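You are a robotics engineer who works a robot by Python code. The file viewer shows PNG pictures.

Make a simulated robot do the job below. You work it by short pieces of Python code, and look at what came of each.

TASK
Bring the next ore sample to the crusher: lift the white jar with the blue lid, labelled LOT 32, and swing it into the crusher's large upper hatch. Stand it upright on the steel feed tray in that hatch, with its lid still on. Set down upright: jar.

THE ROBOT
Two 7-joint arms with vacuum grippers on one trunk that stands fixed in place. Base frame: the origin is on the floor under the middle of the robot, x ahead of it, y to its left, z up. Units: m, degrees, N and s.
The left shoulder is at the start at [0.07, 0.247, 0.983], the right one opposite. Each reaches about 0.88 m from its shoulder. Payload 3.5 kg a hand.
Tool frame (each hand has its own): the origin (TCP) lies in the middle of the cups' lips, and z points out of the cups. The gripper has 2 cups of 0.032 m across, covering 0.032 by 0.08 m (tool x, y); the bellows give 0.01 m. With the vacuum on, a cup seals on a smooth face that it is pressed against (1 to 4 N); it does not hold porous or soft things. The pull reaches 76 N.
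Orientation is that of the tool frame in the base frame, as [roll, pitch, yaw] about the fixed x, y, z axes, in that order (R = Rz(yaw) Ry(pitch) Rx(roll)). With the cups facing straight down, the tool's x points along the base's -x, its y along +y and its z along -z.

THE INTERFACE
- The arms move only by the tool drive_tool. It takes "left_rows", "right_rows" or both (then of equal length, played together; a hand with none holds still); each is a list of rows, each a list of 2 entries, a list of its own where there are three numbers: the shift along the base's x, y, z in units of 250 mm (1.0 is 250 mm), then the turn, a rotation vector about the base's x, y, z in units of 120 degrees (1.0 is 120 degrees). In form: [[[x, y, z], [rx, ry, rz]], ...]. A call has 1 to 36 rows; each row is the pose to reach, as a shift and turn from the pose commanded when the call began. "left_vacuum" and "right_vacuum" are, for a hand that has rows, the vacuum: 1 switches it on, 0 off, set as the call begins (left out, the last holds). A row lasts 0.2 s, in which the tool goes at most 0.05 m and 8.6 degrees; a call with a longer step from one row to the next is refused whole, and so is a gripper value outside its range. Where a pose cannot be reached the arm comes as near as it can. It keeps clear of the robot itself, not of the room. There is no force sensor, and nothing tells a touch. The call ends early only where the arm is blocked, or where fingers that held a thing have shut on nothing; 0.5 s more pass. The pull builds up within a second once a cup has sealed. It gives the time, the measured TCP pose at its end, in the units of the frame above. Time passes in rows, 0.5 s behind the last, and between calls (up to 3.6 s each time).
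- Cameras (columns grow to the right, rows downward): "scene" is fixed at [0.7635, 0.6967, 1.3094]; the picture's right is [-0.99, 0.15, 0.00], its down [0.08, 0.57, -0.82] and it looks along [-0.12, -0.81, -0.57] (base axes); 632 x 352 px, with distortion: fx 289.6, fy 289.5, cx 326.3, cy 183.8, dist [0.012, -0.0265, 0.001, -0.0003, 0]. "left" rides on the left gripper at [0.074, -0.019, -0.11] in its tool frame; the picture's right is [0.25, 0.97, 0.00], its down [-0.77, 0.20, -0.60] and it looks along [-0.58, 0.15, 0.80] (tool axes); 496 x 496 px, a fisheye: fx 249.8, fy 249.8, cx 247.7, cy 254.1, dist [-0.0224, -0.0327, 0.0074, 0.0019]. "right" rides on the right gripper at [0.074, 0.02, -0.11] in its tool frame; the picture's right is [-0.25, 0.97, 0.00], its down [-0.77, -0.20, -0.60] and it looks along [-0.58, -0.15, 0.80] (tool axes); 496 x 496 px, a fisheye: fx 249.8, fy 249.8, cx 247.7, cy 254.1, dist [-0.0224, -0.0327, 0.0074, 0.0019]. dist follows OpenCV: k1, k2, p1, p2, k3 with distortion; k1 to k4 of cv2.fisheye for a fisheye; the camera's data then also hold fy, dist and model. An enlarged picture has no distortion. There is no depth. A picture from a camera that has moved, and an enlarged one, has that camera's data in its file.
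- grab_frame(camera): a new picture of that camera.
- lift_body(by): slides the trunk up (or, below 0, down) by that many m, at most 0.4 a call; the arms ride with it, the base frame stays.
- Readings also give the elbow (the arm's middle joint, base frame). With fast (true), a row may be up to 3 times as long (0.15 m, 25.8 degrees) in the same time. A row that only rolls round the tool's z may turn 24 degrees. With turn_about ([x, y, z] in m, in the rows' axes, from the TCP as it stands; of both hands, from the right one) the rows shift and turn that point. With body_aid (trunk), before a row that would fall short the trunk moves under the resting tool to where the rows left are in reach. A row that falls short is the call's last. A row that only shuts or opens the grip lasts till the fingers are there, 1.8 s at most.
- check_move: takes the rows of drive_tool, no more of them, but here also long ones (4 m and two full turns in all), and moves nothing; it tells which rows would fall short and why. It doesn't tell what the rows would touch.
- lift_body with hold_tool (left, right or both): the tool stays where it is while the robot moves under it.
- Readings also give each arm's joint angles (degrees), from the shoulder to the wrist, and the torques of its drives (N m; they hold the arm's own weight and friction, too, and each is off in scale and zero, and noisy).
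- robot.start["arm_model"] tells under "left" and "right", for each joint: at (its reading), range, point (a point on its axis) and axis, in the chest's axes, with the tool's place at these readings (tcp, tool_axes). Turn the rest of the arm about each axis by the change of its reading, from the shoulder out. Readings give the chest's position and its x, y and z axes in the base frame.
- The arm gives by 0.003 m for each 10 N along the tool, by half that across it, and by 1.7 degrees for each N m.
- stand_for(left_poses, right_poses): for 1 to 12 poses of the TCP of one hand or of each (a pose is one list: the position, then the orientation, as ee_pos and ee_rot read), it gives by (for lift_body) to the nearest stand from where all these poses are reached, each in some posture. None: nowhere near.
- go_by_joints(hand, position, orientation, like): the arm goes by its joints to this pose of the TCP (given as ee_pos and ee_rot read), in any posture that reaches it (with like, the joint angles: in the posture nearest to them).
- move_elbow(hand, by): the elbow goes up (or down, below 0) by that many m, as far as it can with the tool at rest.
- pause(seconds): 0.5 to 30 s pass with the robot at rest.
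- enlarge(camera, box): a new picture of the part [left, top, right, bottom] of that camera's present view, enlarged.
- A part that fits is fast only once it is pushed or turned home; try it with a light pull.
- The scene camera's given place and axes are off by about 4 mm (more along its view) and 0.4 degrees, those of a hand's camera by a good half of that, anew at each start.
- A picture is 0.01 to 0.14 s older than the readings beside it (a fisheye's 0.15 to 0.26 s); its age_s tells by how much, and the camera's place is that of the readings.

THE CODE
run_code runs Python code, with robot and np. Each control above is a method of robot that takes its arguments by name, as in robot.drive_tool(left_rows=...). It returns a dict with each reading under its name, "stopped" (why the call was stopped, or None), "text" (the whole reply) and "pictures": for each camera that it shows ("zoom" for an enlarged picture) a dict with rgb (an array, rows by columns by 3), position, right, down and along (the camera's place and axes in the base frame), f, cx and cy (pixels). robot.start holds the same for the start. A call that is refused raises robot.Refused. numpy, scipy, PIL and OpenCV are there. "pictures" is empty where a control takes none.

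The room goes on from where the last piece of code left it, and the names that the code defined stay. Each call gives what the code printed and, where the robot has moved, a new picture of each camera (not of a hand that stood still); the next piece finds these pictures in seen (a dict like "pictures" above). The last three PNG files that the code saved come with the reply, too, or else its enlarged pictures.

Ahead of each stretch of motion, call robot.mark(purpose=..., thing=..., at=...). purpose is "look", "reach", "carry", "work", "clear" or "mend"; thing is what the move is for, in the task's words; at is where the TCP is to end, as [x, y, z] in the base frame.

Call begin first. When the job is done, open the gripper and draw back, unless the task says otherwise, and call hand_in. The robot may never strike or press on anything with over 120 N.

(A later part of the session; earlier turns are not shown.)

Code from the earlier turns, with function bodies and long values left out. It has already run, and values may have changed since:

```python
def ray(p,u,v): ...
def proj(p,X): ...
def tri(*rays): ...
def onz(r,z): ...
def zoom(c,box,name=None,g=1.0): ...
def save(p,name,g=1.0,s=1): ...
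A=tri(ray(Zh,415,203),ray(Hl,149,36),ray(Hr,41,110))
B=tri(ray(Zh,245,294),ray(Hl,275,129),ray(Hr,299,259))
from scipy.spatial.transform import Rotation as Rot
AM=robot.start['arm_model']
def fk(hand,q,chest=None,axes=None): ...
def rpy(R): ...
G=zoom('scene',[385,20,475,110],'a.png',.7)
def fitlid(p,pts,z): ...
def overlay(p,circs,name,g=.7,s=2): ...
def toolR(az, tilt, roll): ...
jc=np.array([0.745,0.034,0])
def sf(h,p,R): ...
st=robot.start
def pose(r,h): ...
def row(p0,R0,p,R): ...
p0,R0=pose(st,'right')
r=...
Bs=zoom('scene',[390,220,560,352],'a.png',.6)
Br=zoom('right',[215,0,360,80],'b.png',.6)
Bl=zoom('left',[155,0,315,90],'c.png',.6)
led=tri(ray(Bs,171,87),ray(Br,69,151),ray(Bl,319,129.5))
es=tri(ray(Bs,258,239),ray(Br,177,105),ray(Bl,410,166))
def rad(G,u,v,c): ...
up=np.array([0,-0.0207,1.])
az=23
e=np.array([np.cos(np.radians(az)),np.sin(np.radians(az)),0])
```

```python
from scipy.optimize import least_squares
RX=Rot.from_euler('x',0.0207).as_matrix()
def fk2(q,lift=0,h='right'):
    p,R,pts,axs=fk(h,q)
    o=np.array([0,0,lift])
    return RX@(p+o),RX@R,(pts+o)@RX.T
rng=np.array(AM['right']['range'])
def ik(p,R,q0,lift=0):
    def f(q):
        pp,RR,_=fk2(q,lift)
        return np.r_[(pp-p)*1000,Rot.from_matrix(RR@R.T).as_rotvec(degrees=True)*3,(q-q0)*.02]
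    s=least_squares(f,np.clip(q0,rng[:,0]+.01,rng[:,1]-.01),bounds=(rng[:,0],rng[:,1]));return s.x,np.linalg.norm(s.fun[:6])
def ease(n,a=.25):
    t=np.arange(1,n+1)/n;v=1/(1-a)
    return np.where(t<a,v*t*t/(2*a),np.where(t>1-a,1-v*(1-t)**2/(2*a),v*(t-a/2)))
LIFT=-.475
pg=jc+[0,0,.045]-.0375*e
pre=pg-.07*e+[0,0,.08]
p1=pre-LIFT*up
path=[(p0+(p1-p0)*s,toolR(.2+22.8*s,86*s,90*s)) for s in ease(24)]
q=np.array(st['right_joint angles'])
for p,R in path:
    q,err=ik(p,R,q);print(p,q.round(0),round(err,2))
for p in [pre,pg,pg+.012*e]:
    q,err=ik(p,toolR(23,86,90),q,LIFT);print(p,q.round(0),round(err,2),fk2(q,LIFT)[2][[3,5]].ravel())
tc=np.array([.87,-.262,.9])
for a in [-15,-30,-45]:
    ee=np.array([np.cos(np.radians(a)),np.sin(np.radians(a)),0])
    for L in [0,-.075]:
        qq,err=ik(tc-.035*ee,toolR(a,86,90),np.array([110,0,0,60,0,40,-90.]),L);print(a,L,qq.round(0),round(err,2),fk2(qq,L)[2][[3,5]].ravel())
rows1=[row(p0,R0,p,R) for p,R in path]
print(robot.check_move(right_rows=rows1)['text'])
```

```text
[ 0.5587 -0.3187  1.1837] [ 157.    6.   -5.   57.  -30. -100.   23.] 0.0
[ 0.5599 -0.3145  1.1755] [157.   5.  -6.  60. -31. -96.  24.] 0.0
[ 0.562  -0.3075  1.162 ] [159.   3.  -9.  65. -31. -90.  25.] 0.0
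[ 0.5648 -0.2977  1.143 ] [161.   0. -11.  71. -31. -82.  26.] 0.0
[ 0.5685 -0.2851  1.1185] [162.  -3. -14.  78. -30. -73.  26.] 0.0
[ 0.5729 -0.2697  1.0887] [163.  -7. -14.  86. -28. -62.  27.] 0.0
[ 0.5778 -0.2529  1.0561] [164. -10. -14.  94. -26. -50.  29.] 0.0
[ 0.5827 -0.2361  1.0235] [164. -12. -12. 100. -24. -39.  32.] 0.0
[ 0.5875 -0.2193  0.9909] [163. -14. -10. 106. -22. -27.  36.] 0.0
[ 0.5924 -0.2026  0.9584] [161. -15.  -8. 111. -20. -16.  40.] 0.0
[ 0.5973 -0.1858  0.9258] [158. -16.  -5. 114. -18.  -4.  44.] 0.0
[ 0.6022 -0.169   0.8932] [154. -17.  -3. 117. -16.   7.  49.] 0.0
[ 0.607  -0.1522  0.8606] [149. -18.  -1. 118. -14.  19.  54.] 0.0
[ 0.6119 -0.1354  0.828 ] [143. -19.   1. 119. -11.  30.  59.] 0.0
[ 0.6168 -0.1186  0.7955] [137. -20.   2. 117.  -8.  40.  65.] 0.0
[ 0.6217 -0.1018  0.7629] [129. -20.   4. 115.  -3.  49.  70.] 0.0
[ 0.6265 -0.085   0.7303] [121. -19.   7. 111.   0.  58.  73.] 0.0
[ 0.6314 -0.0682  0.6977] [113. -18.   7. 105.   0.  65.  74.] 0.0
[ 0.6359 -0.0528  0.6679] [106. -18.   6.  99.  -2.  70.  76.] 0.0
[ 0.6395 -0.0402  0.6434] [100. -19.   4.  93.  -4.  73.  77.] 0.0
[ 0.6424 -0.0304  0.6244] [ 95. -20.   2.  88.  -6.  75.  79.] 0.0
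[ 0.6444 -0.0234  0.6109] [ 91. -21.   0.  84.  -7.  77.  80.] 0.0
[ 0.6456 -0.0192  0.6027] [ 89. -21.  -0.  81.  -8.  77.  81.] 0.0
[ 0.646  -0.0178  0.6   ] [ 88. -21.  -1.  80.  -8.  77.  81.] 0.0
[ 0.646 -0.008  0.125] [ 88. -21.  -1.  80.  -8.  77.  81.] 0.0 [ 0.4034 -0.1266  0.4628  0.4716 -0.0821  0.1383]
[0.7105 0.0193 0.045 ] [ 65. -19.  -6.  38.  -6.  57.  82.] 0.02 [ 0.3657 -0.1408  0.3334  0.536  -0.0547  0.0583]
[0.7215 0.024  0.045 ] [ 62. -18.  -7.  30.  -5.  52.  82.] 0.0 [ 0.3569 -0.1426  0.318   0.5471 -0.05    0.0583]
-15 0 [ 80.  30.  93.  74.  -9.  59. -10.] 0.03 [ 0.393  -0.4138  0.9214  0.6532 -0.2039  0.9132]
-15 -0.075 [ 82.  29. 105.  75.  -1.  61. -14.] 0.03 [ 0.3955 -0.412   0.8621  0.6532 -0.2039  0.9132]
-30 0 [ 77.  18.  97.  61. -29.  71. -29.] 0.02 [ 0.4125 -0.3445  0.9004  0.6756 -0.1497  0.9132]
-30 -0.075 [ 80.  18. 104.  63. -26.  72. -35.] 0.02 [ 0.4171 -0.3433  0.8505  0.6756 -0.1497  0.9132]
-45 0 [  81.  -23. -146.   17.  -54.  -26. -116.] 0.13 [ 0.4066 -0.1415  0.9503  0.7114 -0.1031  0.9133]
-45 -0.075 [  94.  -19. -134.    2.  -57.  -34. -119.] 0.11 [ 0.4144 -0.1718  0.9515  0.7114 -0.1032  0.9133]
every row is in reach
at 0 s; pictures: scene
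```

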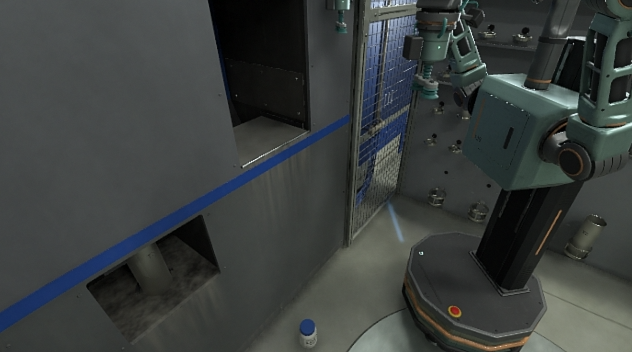

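```python
robot.mark(purpose='reach',thing='white jar with the blue lid, LOT 32',at=[float(x) for x in pre])
r=robot.drive_tool(right_rows=rows1);print(r['text'])
print(fk2(r['right_joint angles'],r['chest position'][2]-.9852))
```

```text
clock: 6.0
left_ee_pos: [0.4976, 0.1885, 1.143]
left_ee_rot: [180.0, -0.1, -179.9]
left_joint angles: [165.5, 1.6, 18.2, 80.2, 52.3, -83.8, -34.9]
left_joint torques: [12.79, 2.03, -0.35, -7.67, 0.09, 0.25, -0.1]
left_elbow: [0.1869, 0.2469, 1.3179]
right_ee_pos: [0.6464, -0.015, 0.6003]
right_ee_rot: [94.1, -0.2, 113.0]
right_joint angles: [86.7, -17.3, 1.0, 78.4, -22.9, 75.8, 64.4]
right_joint torques: [20.45, -0.18, 1.69, -2.67, -0.53, 0.81, 0.04]
right_elbow: [0.4093, -0.1404, 0.9307]
right joints allow a turn about the tool's z of: [250.0, -260.0]
trunk travel left (down, up): [-0.479, 0.361]
chest position: [0.0004, -0.0205, 0.9851]
chest axes: [[1.0, 0.0, -0.0002], [0.0, 0.9998, 0.0206], [0.0002, -0.0206, 0.9998]]
(array([ 0.6474, -0.0146,  0.5991]), array([[-0.3899,  0.0654,  0.9186],
       [ 0.9209,  0.0242,  0.3891],
       [ 0.0032,  0.9976, -0.0697]]), array([[ 0.0713, -0.1932,  0.9791],
       [ 0.0713, -0.2657,  0.9776],
       [ 0.1735, -0.2337,  0.9724],
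       [ 0.4099, -0.1579,  0.9292],
       [ 0.4725, -0.1243,  0.6813],
       [ 0.473 , -0.0885,  0.6123],
       [ 0.5234, -0.0671,  0.6085]]))
at 6 s; pictures: scene, right
```

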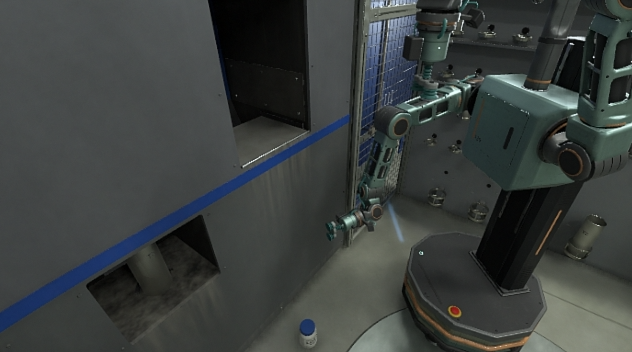

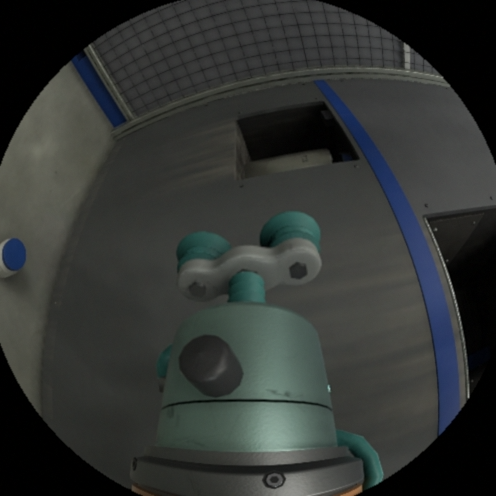

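```python
r1=r;S1=dict(seen)
W=zoom('scene',[320,180,400,250],None)
save(W,'a.png',.6,2)
p,R=pose(r1,'right')
for nm,X in [('tcp',p),('upper',p+.024*R[:,1]),('lower',p-.024*R[:,1]),('wrist',p-.19*R[:,2]),('w-4cm',p-.19*R[:,2]-[0,0,.04]),('cam',p+R@[.074,.02,-.11])]: print(nm,proj(W,X)*2)
J1=zoom('right',[0,225,60,290],'b.png',.7)
print(proj(J1,[.745,.034,.118]))
```

```text
tcp [324.3203 530.8887]
upper [320.3112 481.4554]
lower [328.2155 578.9173]
wrist [760.4647 313.0521]
w-4cm [750.7042 394.4498]
cam [714.7473 484.0007]
[198.7035 230.9075]
at 6 s; pictures: a.png, b.png
```

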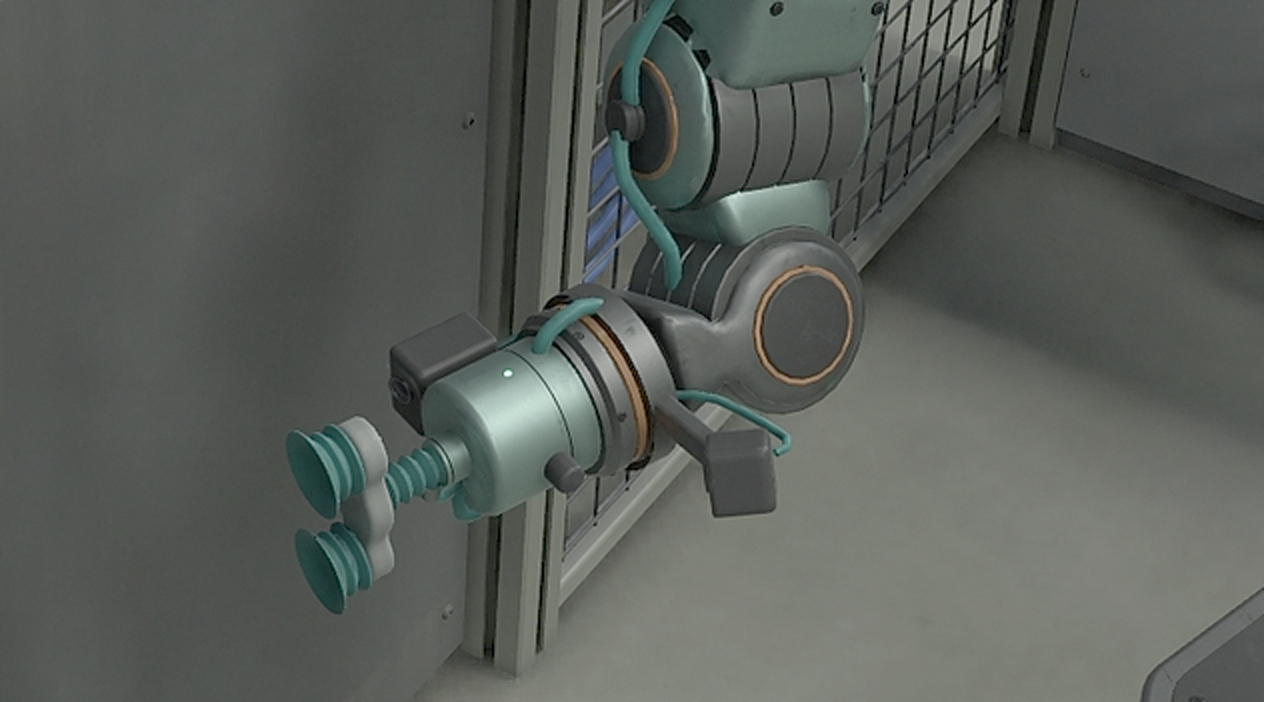

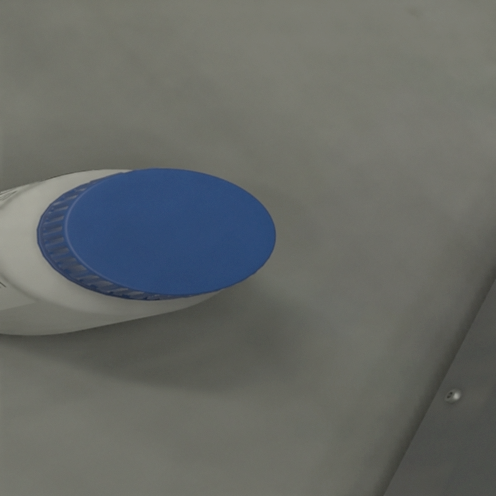

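```python
ax6=RX@fk('right',r1['right_joint angles'])[3][5];ax6*=np.sign(ax6[1]);print(ax6)
wc=p-.19*R[:,2]
pp=np.array([(800,227),(864,300),(780,413),(722,330),(840,375),(845,247)])/2+[4,4]
def f(x):
    c=wc+x[0]*ax6;out=[]
    for u in pp:
        o,d=ray(W,*u);X=o+d*((c-o)@ax6)/(d@ax6);out.append(np.linalg.norm(X-c)-x[1])
    return out
s_=least_squares(f,[.03,.04]);print(s_.x,s_.fun)
robot.mark(purpose='reach',thing='white jar with the blue lid, LOT 32',at=[float(x) for x in pre])
r=robot.lift_body(by=-.4);print(r['text'])
if not r['stopped']:
    r=robot.lift_body(by=-.075);print(r['text'])
r2=r
```

```text
[-0.3234  0.8409  0.4339]
[0.0253 0.0325] [ 0.0005 -0.0009  0.0025 -0.0013 -0.001   0.0003]
clock: 11.2
left_ee_pos: [0.4982, 0.1897, 0.7436]
left_ee_rot: [180.0, 0.0, -179.9]
left_joint angles: [165.3, 1.2, 19.3, 79.8, 53.3, -83.9, -34.7]
left_joint torques: [14.02, 1.96, -0.24, -7.83, -0.01, 0.19, -0.12]
left_elbow: [0.1869, 0.2459, 0.9214]
right_ee_pos: [0.6453, -0.0158, 0.1997]
right_ee_rot: [94.1, -0.2, 113.0]
right_joint angles: [86.7, -17.6, -0.6, 78.9, -22.8, 76.4, 66.0]
right_joint torques: [21.19, -0.19, 1.36, -2.49, -0.56, 0.87, 0.03]
right_elbow: [0.4068, -0.1387, 0.5324]
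trunk travel left (down, up): [-0.079, 0.761]
chest position: [-0.0003, -0.0112, 0.5852]
chest axes: [[1.0, 0.0, -0.0003], [0.0, 0.9998, 0.0206], [0.0003, -0.0206, 0.9998]]
clock: 12.7
left_ee_pos: [0.4986, 0.1899, 0.6698]
left_ee_rot: [180.0, 0.0, -179.9]
left_joint angles: [165.3, 1.1, 19.0, 79.8, 52.2, -84.0, -33.8]
left_joint torques: [12.6, 2.85, 0.14, -7.24, 0.17, 0.28, -0.06]
left_elbow: [0.1882, 0.2405, 0.8486]
right_ee_pos: [0.6457, -0.0145, 0.1249]
right_ee_rot: [94.1, -0.2, 113.0]
right_joint angles: [86.8, -17.7, -0.8, 79.0, -22.8, 76.4, 66.2]
right_joint torques: [20.88, 0.15, 0.25, -2.76, -0.6, 0.76, 0.02]
right_elbow: [0.4075, -0.1391, 0.4606]
trunk travel left (down, up): [-0.004, 0.836]
chest position: [-0.0008, -0.0101, 0.5099]
chest axes: [[1.0, 0.0, -0.0001], [0.0, 0.9998, 0.0206], [0.0001, -0.0206, 0.9998]]
at 13 s; pictures: scene, right, left
```

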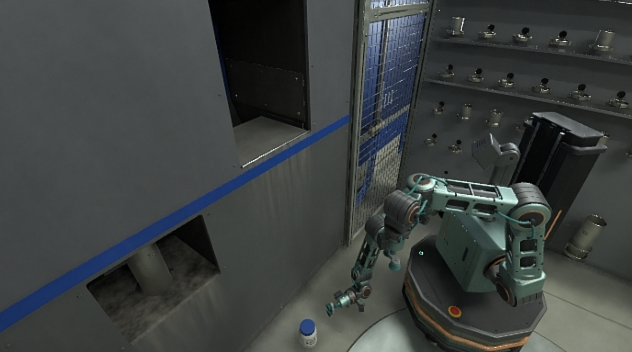

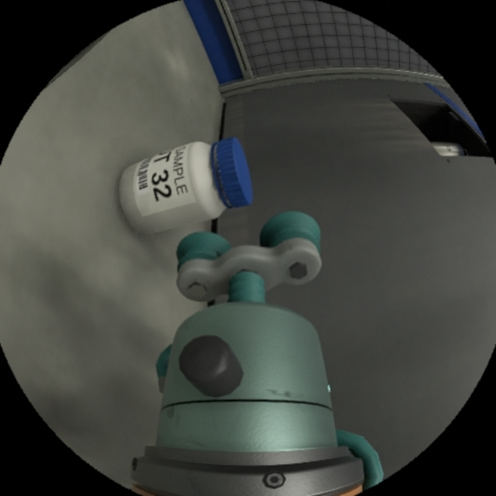

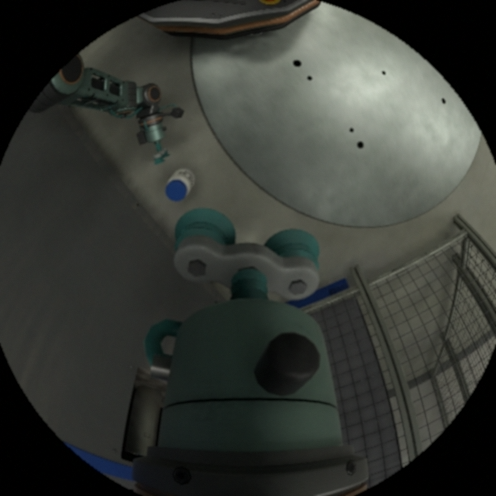

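```python
S2=dict(seen)
J2=zoom('right',[105,105,270,270]);save(J2,'a.png',.7,2)
L2=zoom('left',[120,115,215,210]);save(L2,'b.png',.7,2)
Z2=zoom('scene',[285,280,385,352]);save(Z2,'c.png',.7,2)
p,R=pose(r2,'right')
for Q in [J2,L2,Z2]:
    print([(proj(Q,X)*2).round(0) for X in [p+.024*R[:,1],p-.024*R[:,1],[.745,.034,.118]]])
```

```text
[array([1071.,  844.]), array([688., 926.]), array([871., 535.])]
[array([508., 570.]), array([548., 521.]), array([658., 842.])]
[array([569., 280.]), array([575., 337.]), array([362., 453.])]
at 13 s; pictures: a.png, b.png, c.png
```

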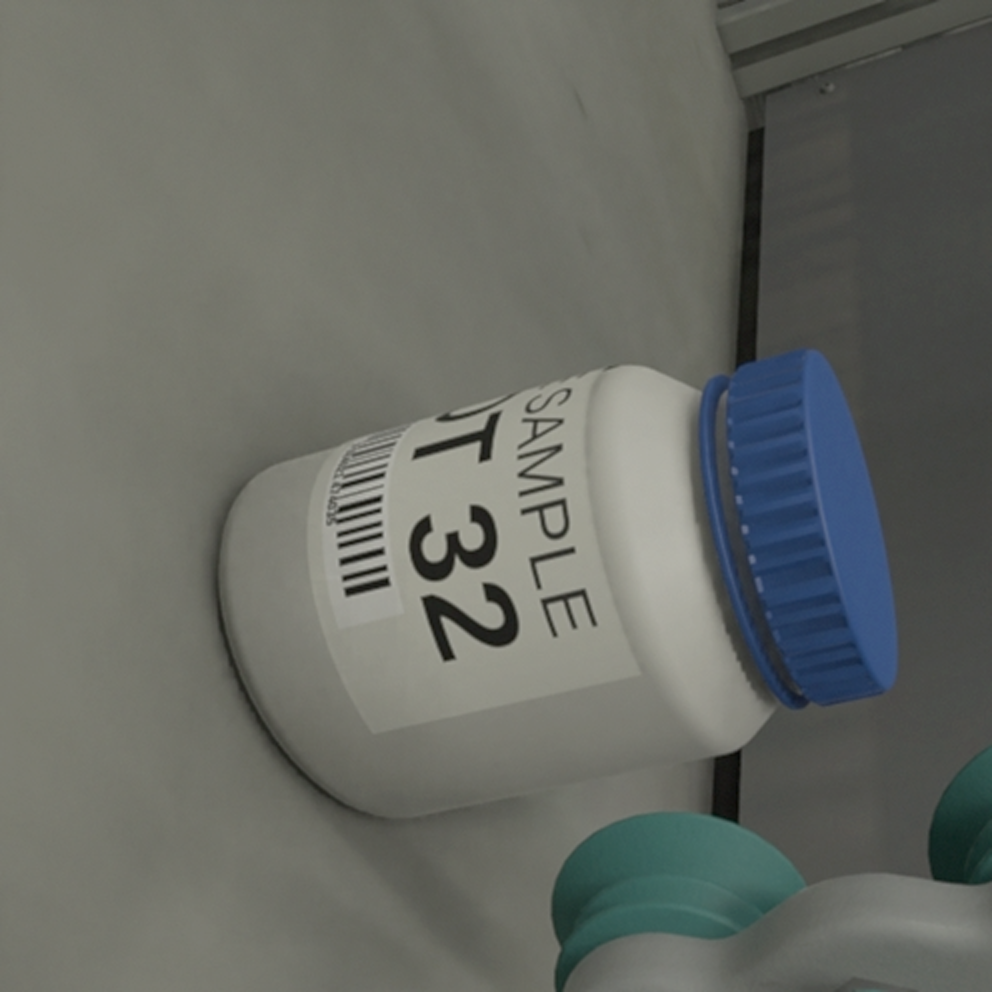

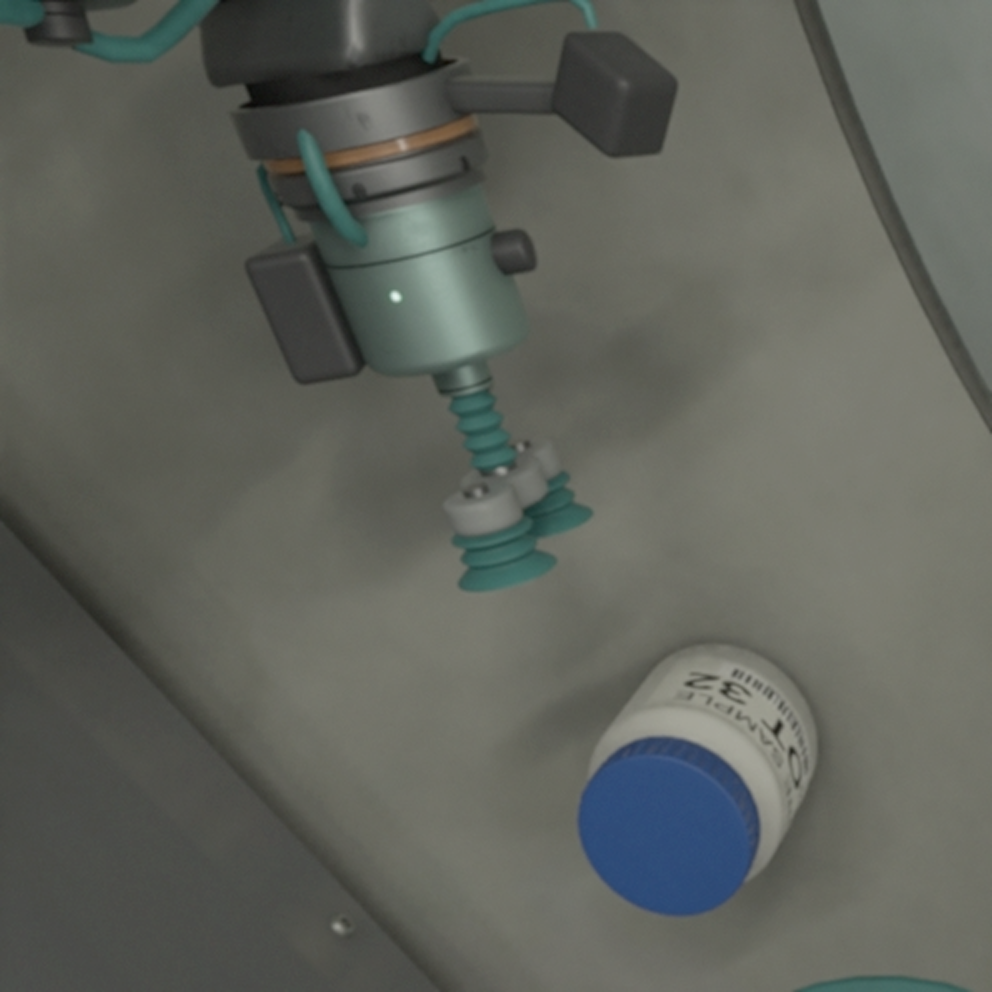

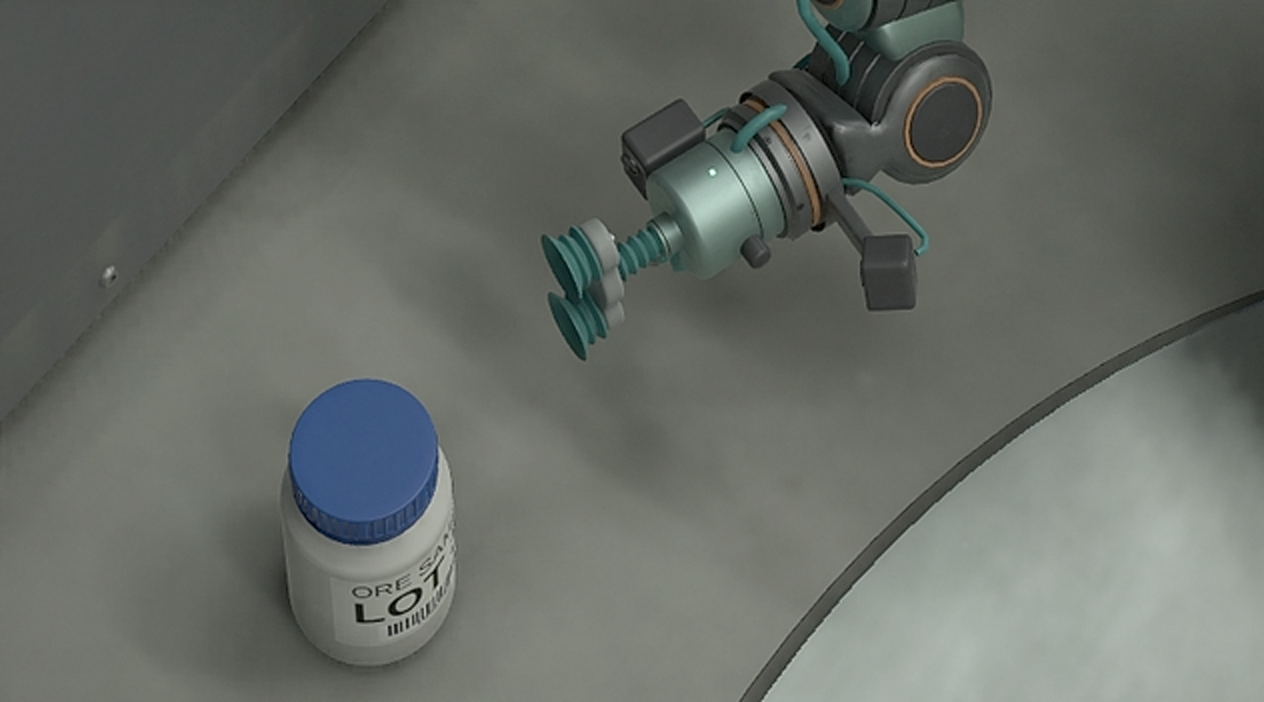

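```python
def h2(u): return np.array(u)/2-.25
obs=[(J2,[(810,351),(805,430),(830,560),(860,650),(888,688),(898,640),(882,530),(848,410)]),
     (L2,[(579,822),(600,772),(655,753),(720,778),(757,845),(735,894),(680,914),(612,885)]),
     (Z2,[(290,455),(366,379),(438,445),(362,521)])]
def f(x):
    a=np.linspace(0,2*np.pi,2000);X=x[:3]+x[3]*np.c_[np.cos(a),np.sin(a),0*a];out=[]
    for (Q,us),w in zip(obs,[1,1,.3]):
        U=proj(Q,X)
        for u in us: out.append(w*np.min(np.linalg.norm(U-h2(u),axis=1)))
    return out
s_=least_squares(f,[.745,.033,.117,.031],diff_step=1e-3);print(s_.x,s_.fun.round(1))
jc=np.array([*s_.x[:2],0])
print('radius',[rad(J2,*h2(u),jc) for u in [(320,451),(500,398),(620,366),(410,818),(600,779),(725,754)]])
def oncyl(Q,u,c,r):
    o,d=ray(Q,*u);oo=(o-c)[:2];dd=d[:2];a=dd@dd;b=oo@dd;cc=oo@oo-r*r
    return o+d*(-b-np.sqrt(b*b-a*cc))/a
for u,r_ in [((600,560),.0375),((640,675),.0375),((315,590),.0375),((228,650),.0375),((228,650),.034),((715,560),.029)]:print(u,oncyl(J2,h2(u),jc,r_))
c=jc[:2]
overlay(J2,[([*c,s_.x[2]],s_.x[3]),([*c,.083],.0375),([*c,.005],.0375),([*c,-.003],.032)],'a.png')
```

```text
[0.7426 0.0364 0.1157 0.0321] [1.5 0.9 1.1 0.6 0.4 1.1 1.  0.1 0.5 0.5 0.6 0.5 2.1 0.1 0.3 0.4 0.7 1.7
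 0.5 2.2]
radius [(0.037982087726276925, 0.015029439967729291), (0.038092505220323036, 0.05514044138336932), (0.03763662950898808, 0.07996958937819951), (-0.03815851220723053, 0.00442436542060462), (-0.03816454571044443, 0.05084134671517038), (-0.038300815247588604, 0.0794031324164326)]
(600, 560) [0.7051 0.0369 0.0774]
(640, 675) [0.7105 0.017  0.0771]
(315, 590) [0.7058 0.0439 0.0228]
(228, 650) [0.7051 0.0375 0.0021]
(228, 650) [ 0.7086  0.038  -0.0007]
(715, 560) [0.7137 0.0334 0.0948]
at 13 s; pictures: a.png
```

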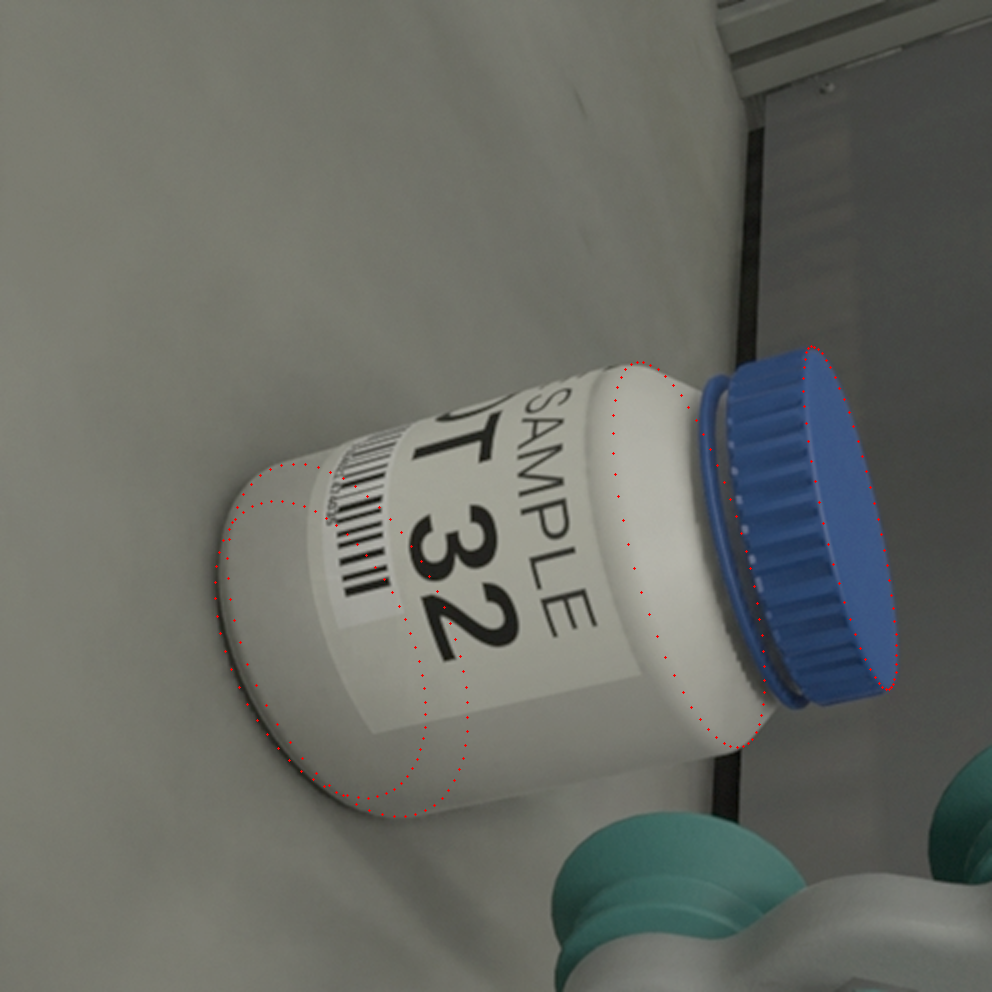

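```python
def ev(a): return np.array([np.cos(np.radians(a)),np.sin(np.radians(a)),0])
def bez(P,s):
    P=[np.array(x,float) for x in P]
    while len(P)>1: P=[a+(b-a)*s for a,b in zip(P[:-1],P[1:])]
    return P[0]
AZ=27;TILT=87;e=ev(AZ);Rg=toolR(AZ,TILT,90)
pc,Rc=pose(r2,'right')
ct=jc-.038*e
a_=ct-.010*e+[0,0,.048];g_=ct+.005*e+[0,0,.0425]
path=[(bez([pc,ct-.04*e+[0,0,.058],a_],s),toolR(23+4*s,86+s,90)) for s in [.05,.18,.36,.54,.7,.83,.93,1]]
path+=[(a_+(g_-a_)*s,Rg) for s in [.25,.45,.6,.72,.83,.93,1,1]]
q=np.array(r2['right_joint angles'])
for p,R in path:
    q,err=ik(p,R,q,LIFT)
print(q,err,fk2(q,LIFT)[2][[3,5]],fk('right',q)[3][5])
rows=[row(pc,Rc,p,R) for p,R in path]
ck=robot.check_move(right_rows=rows)['text'];print(ck,g_)
if 'every row' in ck:
    robot.mark(purpose='reach',thing='white jar with the blue lid, LOT 32',at=[float(x) for x in g_])
    r3=robot.drive_tool(right_rows=rows,right_vacuum=1);print(r3['text'])
    J3=zoom('right',[130,90,370,330],'a.png',.7)
    L3=zoom('left',[130,125,215,210],'b.png',.7)
    Z3=zoom('scene',[285,295,375,352],'c.png',.7)
```

```text
[ 61.4589 -15.8211  -6.4824  30.4331 -16.3723  52.7834  73.399 ] 4.506806675732857e-07 [[ 0.3594 -0.1579  0.3131]
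 [ 0.5442 -0.0647  0.0524]] [ 0.4218 -0.8664 -0.2674]
every row is in reach [0.7132 0.0214 0.0425]
clock: 16.0
left_ee_pos: [0.4983, 0.19, 0.6693]
left_ee_rot: [180.0, 0.0, -179.8]
left_joint angles: [165.3, 1.2, 19.2, 79.9, 52.2, -83.9, -33.7]
left_joint torques: [13.38, 2.28, -0.29, -7.69, 0.02, 0.28, -0.09]
left_elbow: [0.1903, 0.2435, 0.8467]
right_ee_pos: [0.7138, 0.0207, 0.0447]
right_ee_rot: [92.3, 0.3, 116.8]
right_joint angles: [59.3, -15.6, -6.6, 26.3, -16.0, 51.4, 73.4]
right_joint torques: [43.53, -4.82, 1.64, -19.45, 1.45, 0.02, 0.15]
right_elbow: [0.3501, -0.1536, 0.3054]
right joints allow a turn about the tool's z of: [120.0, -40.0]
trunk travel left (down, up): [-0.004, 0.836]
chest position: [-0.0011, -0.0101, 0.51]
chest axes: [[1.0, -0.0001, 0.0005], [0.0001, 0.9998, 0.0207], [-0.0005, -0.0207, 0.9998]]
at 16 s; pictures: scene, right, a.png, b.png, c.png
```

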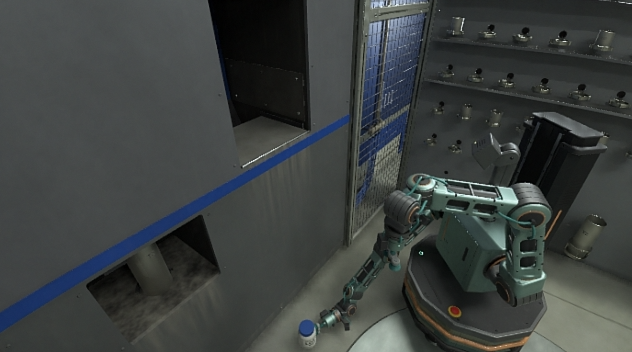

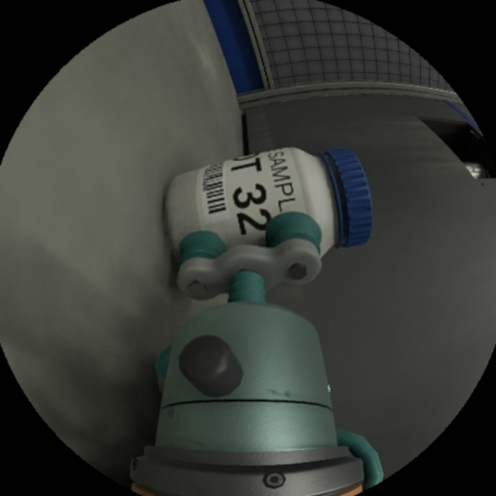

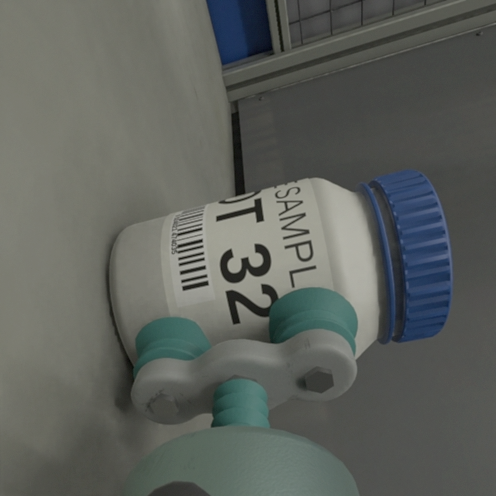

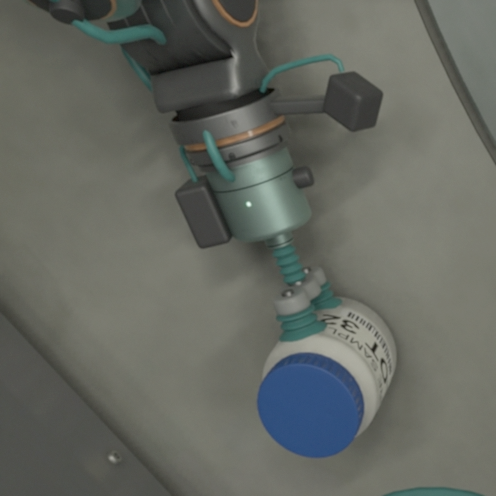

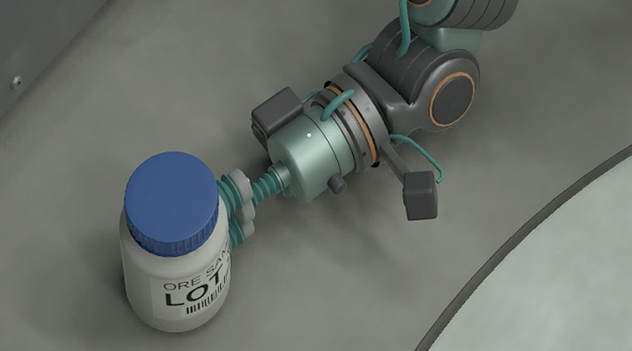

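```python
print(r3.keys())
print(robot.grab_frame(camera='right')['text'])
r4=robot.pause(seconds=0.5);print(r4['text'])
L4=zoom('left',[150,155,210,215]);Z4=zoom('scene',[290,310,340,352]);J4=zoom('right',[150,110,380,340])
cs=[([*c,.1157],.0321),([*c,.005],.0375)]
overlay(L4,cs,'a.png');overlay(Z4,cs,'b.png');overlay(J4,cs,'c.png')
```

```text
dict_keys(['stopped', 'text', 'clock', 'left_ee_pos', 'left_ee_rot', 'left_joint angles', 'left_joint torques', 'left_elbow', 'right_ee_pos', 'right_ee_rot', 'right_joint angles', 'right_joint torques', 'right_elbow', "right joints allow a turn about the tool's z of", 'trunk travel left (down, up)', 'chest position', 'chest axes', 'pictures'])
taken
clock: 16.5
left_ee_pos: [0.4983, 0.19, 0.6693]
left_ee_rot: [180.0, 0.0, -179.8]
left_joint angles: [165.3, 1.2, 19.2, 79.9, 52.2, -83.9, -33.7]
left_joint torques: [13.34, 1.88, -0.03, -7.96, 0.14, 0.22, -0.09]
left_elbow: [0.1903, 0.2435, 0.8467]
right_ee_pos: [0.7138, 0.0208, 0.0446]
right_ee_rot: [92.3, 0.3, 116.8]
right_joint angles: [59.3, -15.6, -6.6, 26.3, -15.9, 51.4, 73.4]
right_joint torques: [43.69, -5.07, 2.14, -19.31, 1.46, -0.04, 0.02]
right_elbow: [0.3512, -0.1538, 0.3048]
trunk travel left (down, up): [-0.004, 0.836]
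chest position: [-0.001, -0.0101, 0.5099]
chest axes: [[1.0, 0.0, 0.0004], [0.0, 0.9998, 0.0206], [-0.0004, -0.0206, 0.9998]]
at 17 s; pictures: scene, a.png, b.png, c.png
```

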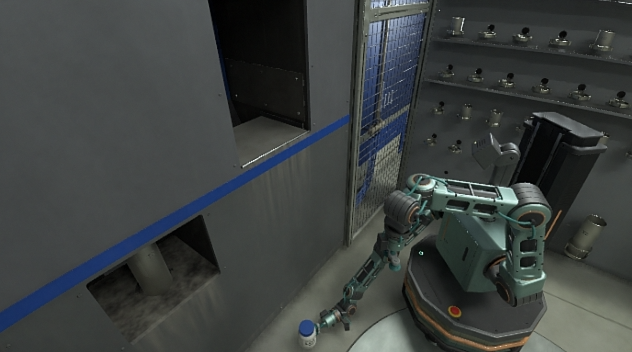

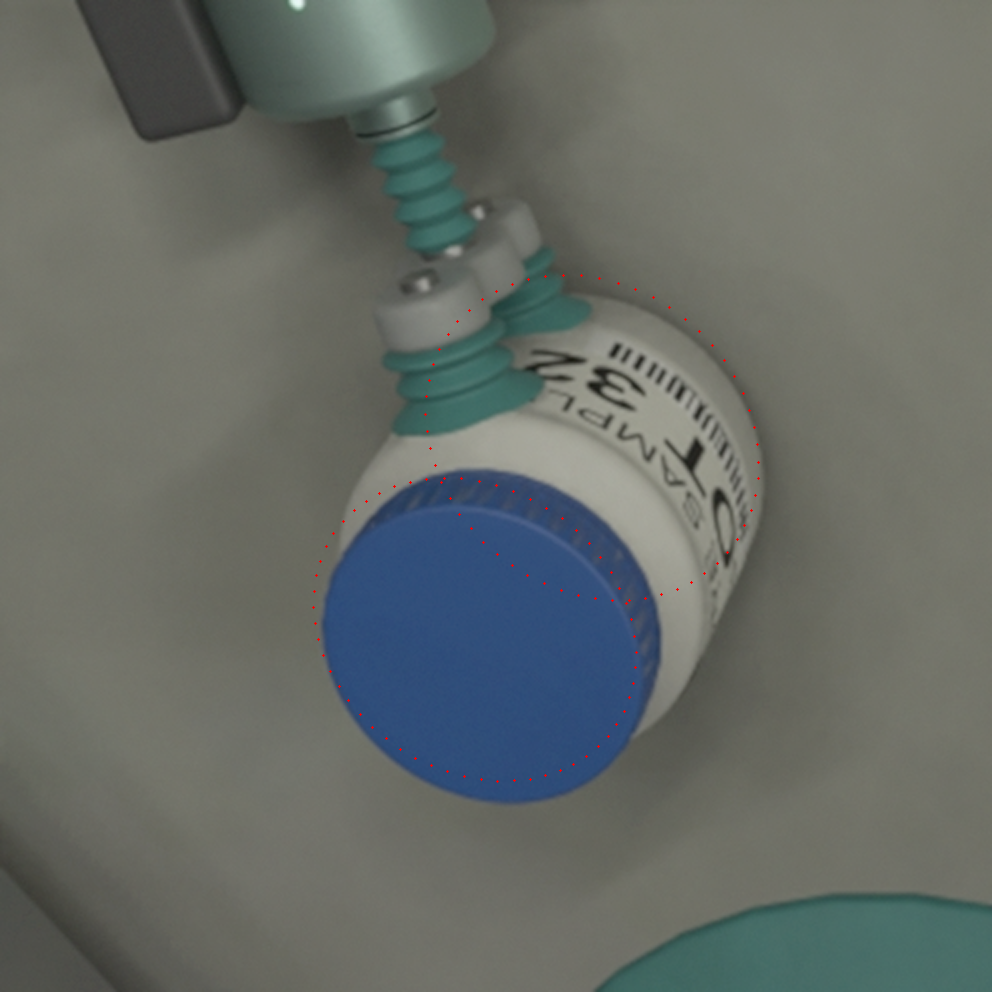

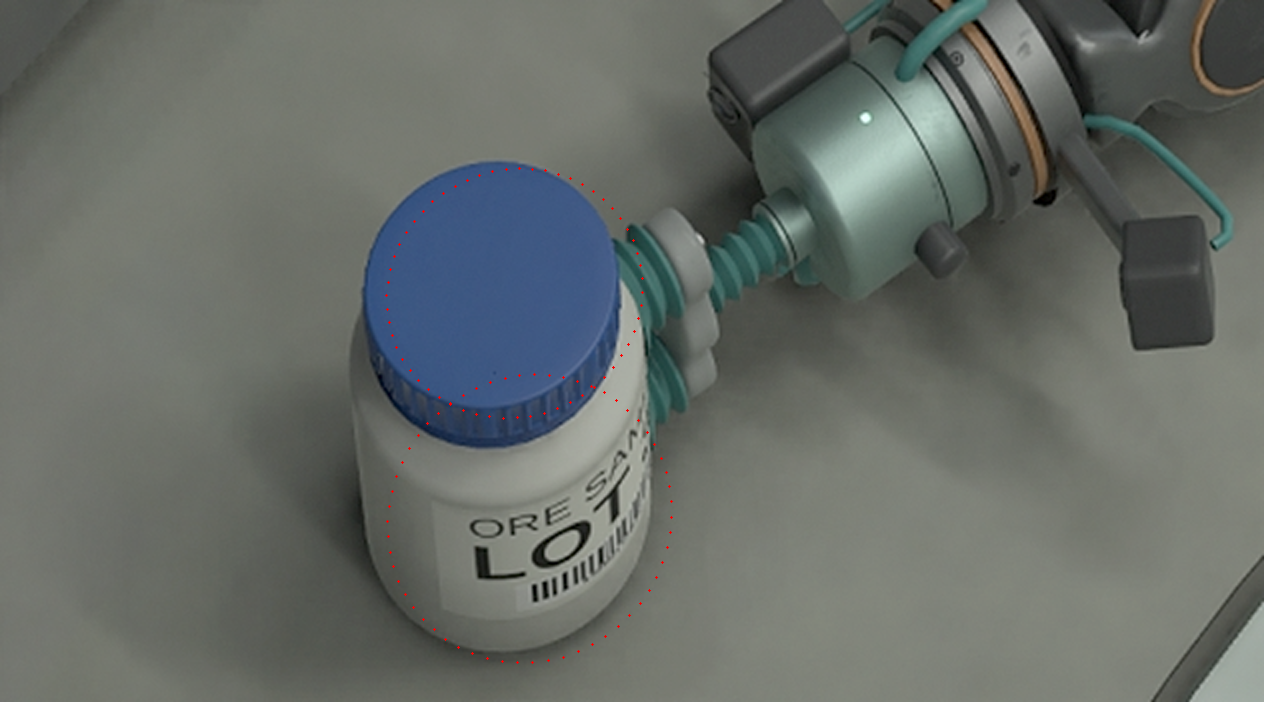

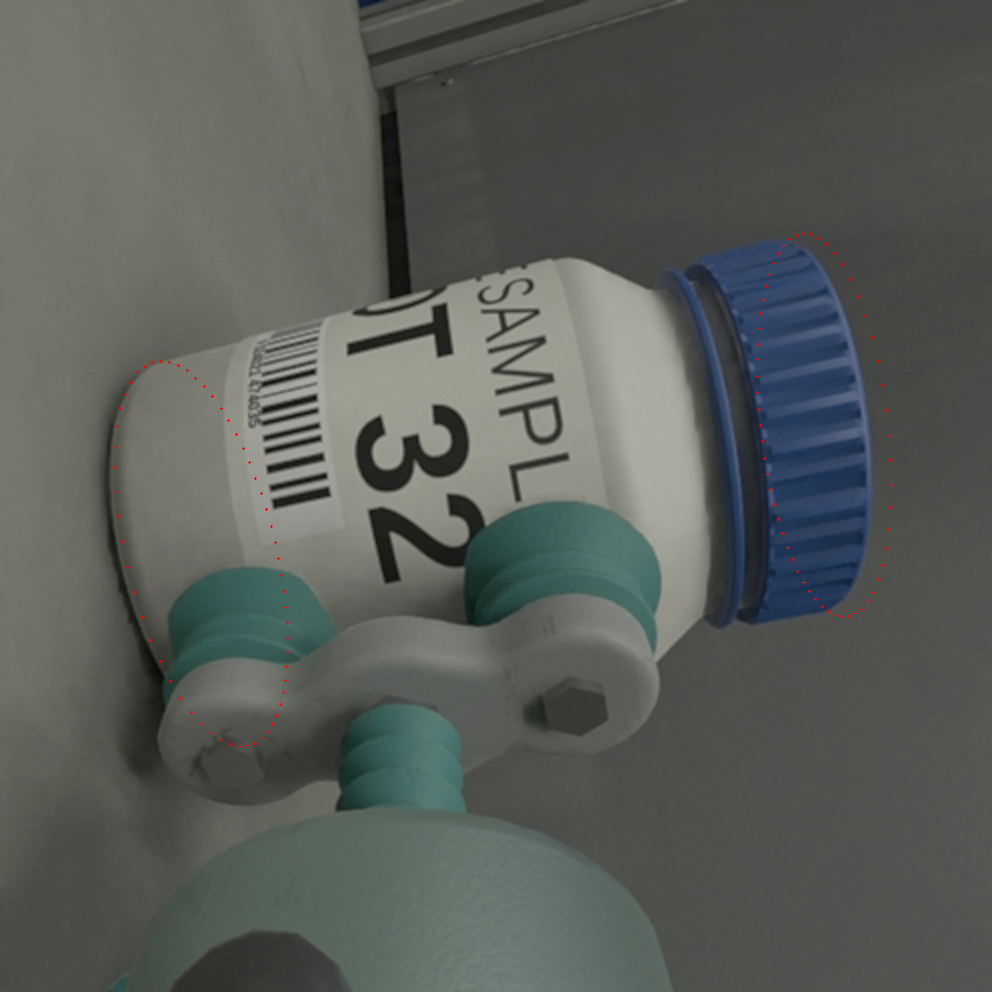

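```python
cmd_p,cmd_R=g_.copy(),Rg.copy()
def drive(path,purpose,thing='white jar with the blue lid, LOT 32',**kw):
    global cmd_p,cmd_R
    rows=[row(cmd_p,cmd_R,p,R) for p,R in path]
    ck=robot.check_move(right_rows=rows)['text']
    if 'every row' not in ck: print(ck);return None
    robot.mark(purpose=purpose,thing=thing,at=[float(x) for x in path[-1][0]])
    r=robot.drive_tool(right_rows=rows,**kw)
    cmd_p,cmd_R=np.array(path[-1][0]),path[-1][1]
    print('\n'.join(l for l in r['text'].split('\n') if not l.startswith('left')),'\ncmd',cmd_p,rpy(cmd_R))
    return r
r5=drive([(g_+np.array([0,0,.07])*s-.02*e*s*s,Rg) for s in ease(8,.4)],'carry')
J5=zoom('right',[150,110,380,340],'a.png',.7)
Z5=zoom('scene',[280,285,380,352],'b.png',.7)
```

```text
clock: 18.6
right_ee_pos: [0.696, 0.0112, 0.1122]
right_ee_rot: [92.8, 0.4, 116.8]
right_joint angles: [79.7, -16.1, -1.5, 60.3, -24.9, 64.4, 63.9]
right_joint torques: [43.21, 0.51, 1.88, -22.34, 0.51, 1.47, 0.15]
right_elbow: [0.4039, -0.1466, 0.4155]
right joints allow a turn about the tool's z of: [230.0, -260.0]
trunk travel left (down, up): [-0.004, 0.836]
chest position: [-0.0008, -0.0101, 0.5096]
chest axes: [[1.0, 0.0, -0.0003], [0.0, 0.9998, 0.0206], [0.0003, -0.0206, 0.9998]] 
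cmd [0.6954 0.0123 0.1125] [ 93.   0. 117.]
at 19 s; pictures: scene, right, a.png, b.png
```

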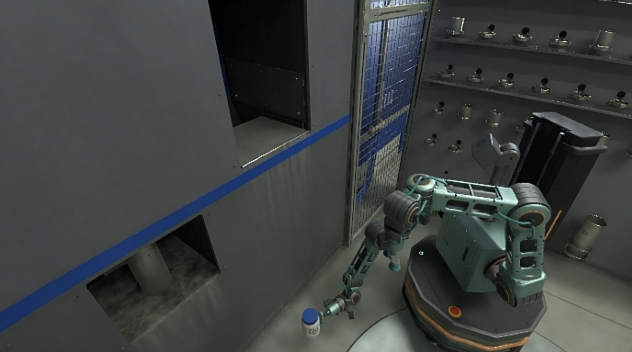

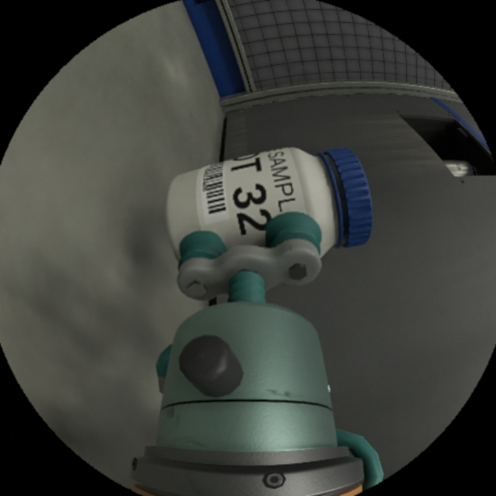

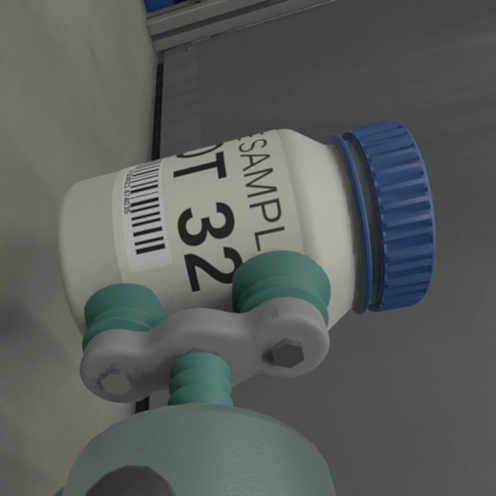

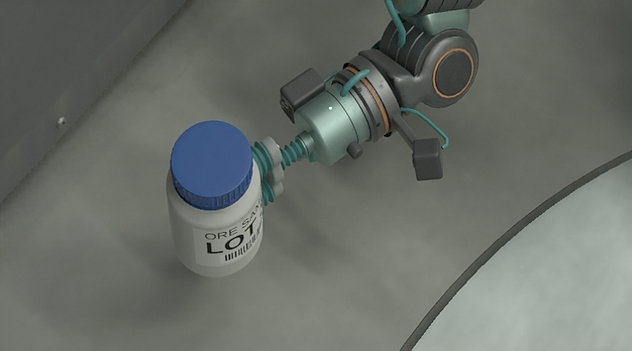

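```python
robot.mark(purpose='carry',thing='white jar with the blue lid, LOT 32',at=[float(x) for x in cmd_p+[0,0,.4]])
r6=robot.lift_body(by=.4);print(r6['text'])
cmd_p=cmd_p+[0,0,.4];LIFT=-.075
Aw=A[0].copy();uw=(B[0]-Aw)*[1,1,0];uw/=np.linalg.norm(uw);nw=np.array([uw[1],-uw[0],0])
def ud(X): return np.array([(X-Aw)@uw,(X-Aw)@nw,X[2]])
def xy(u,d,z): X=Aw+u*uw+d*nw;X[2]=z;return X
J0=cmd_p+.037*e
ctrl=[J0,xy(.24,-.19,.85),xy(.16,-.19,.99),xy(.16,-.05,.95),xy(.16,.115,.925)]
ss=np.linspace(0,1,400);PP=np.array([bez(ctrl,s) for s in ss]);Ls=np.r_[0,np.cumsum(np.linalg.norm(np.diff(PP,axis=0),axis=1))]
path=[];q=np.array(r6['right_joint angles'])
for s in ease(30):
    Jc=bez(ctrl,np.interp(s*Ls[-1],Ls,ss));w=min(1,s/.9);az=27-47*(.5*w+.5*w*w*(3-2*w))
    p=Jc-.037*ev(az);R=toolR(az,87.4,90);path.append((p,R))
    q,err=ik(p,R,q,LIFT)
    print(ud(Jc),ud(p-.19*R[:,2]),round(az),q.round(0),round(err,1))
print(robot.check_move(right_rows=[row(cmd_p,cmd_R,p,R) for p,R in path])['text'])
```

```text
clock: 23.9
left_ee_pos: [0.4978, 0.1883, 1.0671]
left_ee_rot: [180.0, -0.1, -179.9]
left_joint angles: [165.4, 1.7, 18.6, 80.3, 52.6, -83.6, -34.8]
left_joint torques: [12.87, 1.68, -0.7, -8.04, 0.01, 0.19, -0.1]
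left_elbow: [0.1862, 0.2475, 1.2448]
right_ee_pos: [0.6958, 0.0114, 0.5107]
right_ee_rot: [93.1, 0.1, 117.1]
right_joint angles: [79.5, -16.5, -1.0, 59.5, -24.0, 63.5, 64.2]
right_joint torques: [44.32, 1.3, 2.23, -21.61, 0.53, 1.49, 0.12]
right_elbow: [0.4024, -0.1484, 0.8171]
trunk travel left (down, up): [-0.404, 0.436]
chest position: [0.0005, -0.0184, 0.9095]
chest axes: [[1.0, 0.0, -0.0003], [0.0, 0.9998, 0.0208], [0.0003, -0.0208, 0.9998]]
[ 0.2686 -0.1968  0.5145] [ 0.0531 -0.2673  0.5231] 27 [ 80. -17.  -1.  61. -24.  65.  64.] 0.0
[ 0.2681 -0.1967  0.5206] [ 0.0528 -0.2681  0.5292] 27 [ 82. -17.  -0.  62. -24.  65.  64.] 0.0
[ 0.2672 -0.1965  0.5306] [ 0.0525 -0.2695  0.5393] 26 [ 84. -17.   1.  65. -24.  66.  63.] 0.0
[ 0.2658 -0.1962  0.5447] [ 0.052  -0.2718  0.5533] 26 [ 86. -16.   2.  68. -24.  67.  63.] 0.0
[ 0.2639 -0.1958  0.5628] [ 0.0514 -0.275   0.5714] 25 [ 89. -16.   5.  72. -23.  68.  62.] 0.0
[ 0.2614 -0.1953  0.5849] [ 0.0507 -0.2793  0.5936] 23 [ 93. -15.   8.  77. -21.  69.  61.] 0.0
[ 0.2581 -0.1947  0.611 ] [ 0.0501 -0.285   0.6196] 22 [ 97. -13.  12.  82. -19.  69.  60.] 0.0
[ 0.254  -0.1938  0.6406] [ 0.0495 -0.2919  0.6492] 19 [101. -10.  18.  87. -15.  70.  59.] 0.0
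[ 0.2493 -0.1927  0.6705] [ 0.0492 -0.2993  0.6791] 17 [104.  -6.  25.  91. -10.  71.  56.] 0.0
[ 0.2442 -0.1912  0.7004] [ 0.049  -0.3067  0.709 ] 14 [106.  -1.  33.  95.  -4.  72.  54.] 0.0
[ 0.2385 -0.1892  0.7301] [ 0.049  -0.3138  0.7388] 12 [106.   4.  41.  98.   3.  74.  51.] 0.0
[ 0.2323 -0.1865  0.7597] [ 0.0491 -0.3203  0.7683] 9 [104.   9.  51. 100.  10.  76.  47.] 0.0
[ 0.2255 -0.1829  0.7891] [ 0.0492 -0.3256  0.7977] 6 [101.  13.  62. 102.  17.  78.  42.] 0.0
[ 0.218  -0.1778  0.818 ] [ 0.0492 -0.3293  0.8266] 3 [ 97.  17.  74. 103.  23.  81.  37.] 0.0
[ 0.2099 -0.1708  0.8464] [ 0.049  -0.3306  0.855 ] 0 [ 92.  19.  85. 104.  27.  84.  30.] 0.0
[ 0.2012 -0.1608  0.8737] [ 0.0484 -0.3284  0.8823] -3 [ 88.  20.  95. 104.  30.  87.  24.] 0.0
[ 0.1919 -0.1466  0.8988] [ 0.0475 -0.3214  0.9074] -5 [ 85.  20. 103. 104.  32.  89.  19.] 0.0
[ 0.1828 -0.1268  0.9198] [ 0.0467 -0.3082  0.9284] -8 [ 83.  20. 108. 103.  33.  90.  15.] 0.0
[ 0.1749 -0.1015  0.9343] [ 0.0469 -0.2888  0.9429] -11 [ 84.  21. 111. 101.  34.  90.  14.] 0.0
[ 0.169  -0.0728  0.9419] [ 0.0488 -0.2652  0.9505] -13 [ 85.  23. 111.  98.  34.  88.  14.] 0.0
[ 0.165  -0.0428  0.9442] [ 0.0521 -0.2396  0.9528] -15 [ 87.  24. 108.  95.  33.  86.  14.] 0.0
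[ 0.1625 -0.0126  0.943 ] [ 0.0563 -0.213   0.9517] -17 [ 89.  25. 105.  91.  31.  83.  15.] 0.0
[0.1611 0.017  0.94  ] [ 0.0606 -0.1863  0.9486] -19 [ 92.  26. 101.  87.  28.  79.  16.] 0.0
[0.1604 0.0431 0.9363] [ 0.0641 -0.1623  0.945 ] -20 [93. 27. 97. 83. 26. 76. 16.] 0.0
[0.1601 0.065  0.9329] [ 0.0644 -0.1406  0.9415] -20 [94. 27. 94. 80. 23. 72. 16.] 0.0
[0.16  0.083 0.93 ] [ 0.0643 -0.1226  0.9387] -20 [95. 27. 92. 78. 21. 69. 15.] 0.0
[0.16   0.097  0.9278] [ 0.0643 -0.1086  0.9364] -20 [96. 27. 90. 75. 20. 67. 15.] 0.0
[0.16   0.107  0.9262] [ 0.0643 -0.0986  0.9348] -20 [96. 27. 89. 74. 19. 65. 15.] 0.0
[0.16   0.113  0.9253] [ 0.0643 -0.0926  0.9339] -20 [96. 27. 88. 72. 18. 64. 15.] 0.0
[0.16  0.115 0.925] [ 0.0643 -0.0906  0.9336] -20 [96. 27. 88. 72. 18. 64. 15.] 0.0
every row is in reach
at 24 s; pictures: scene, right, left
```

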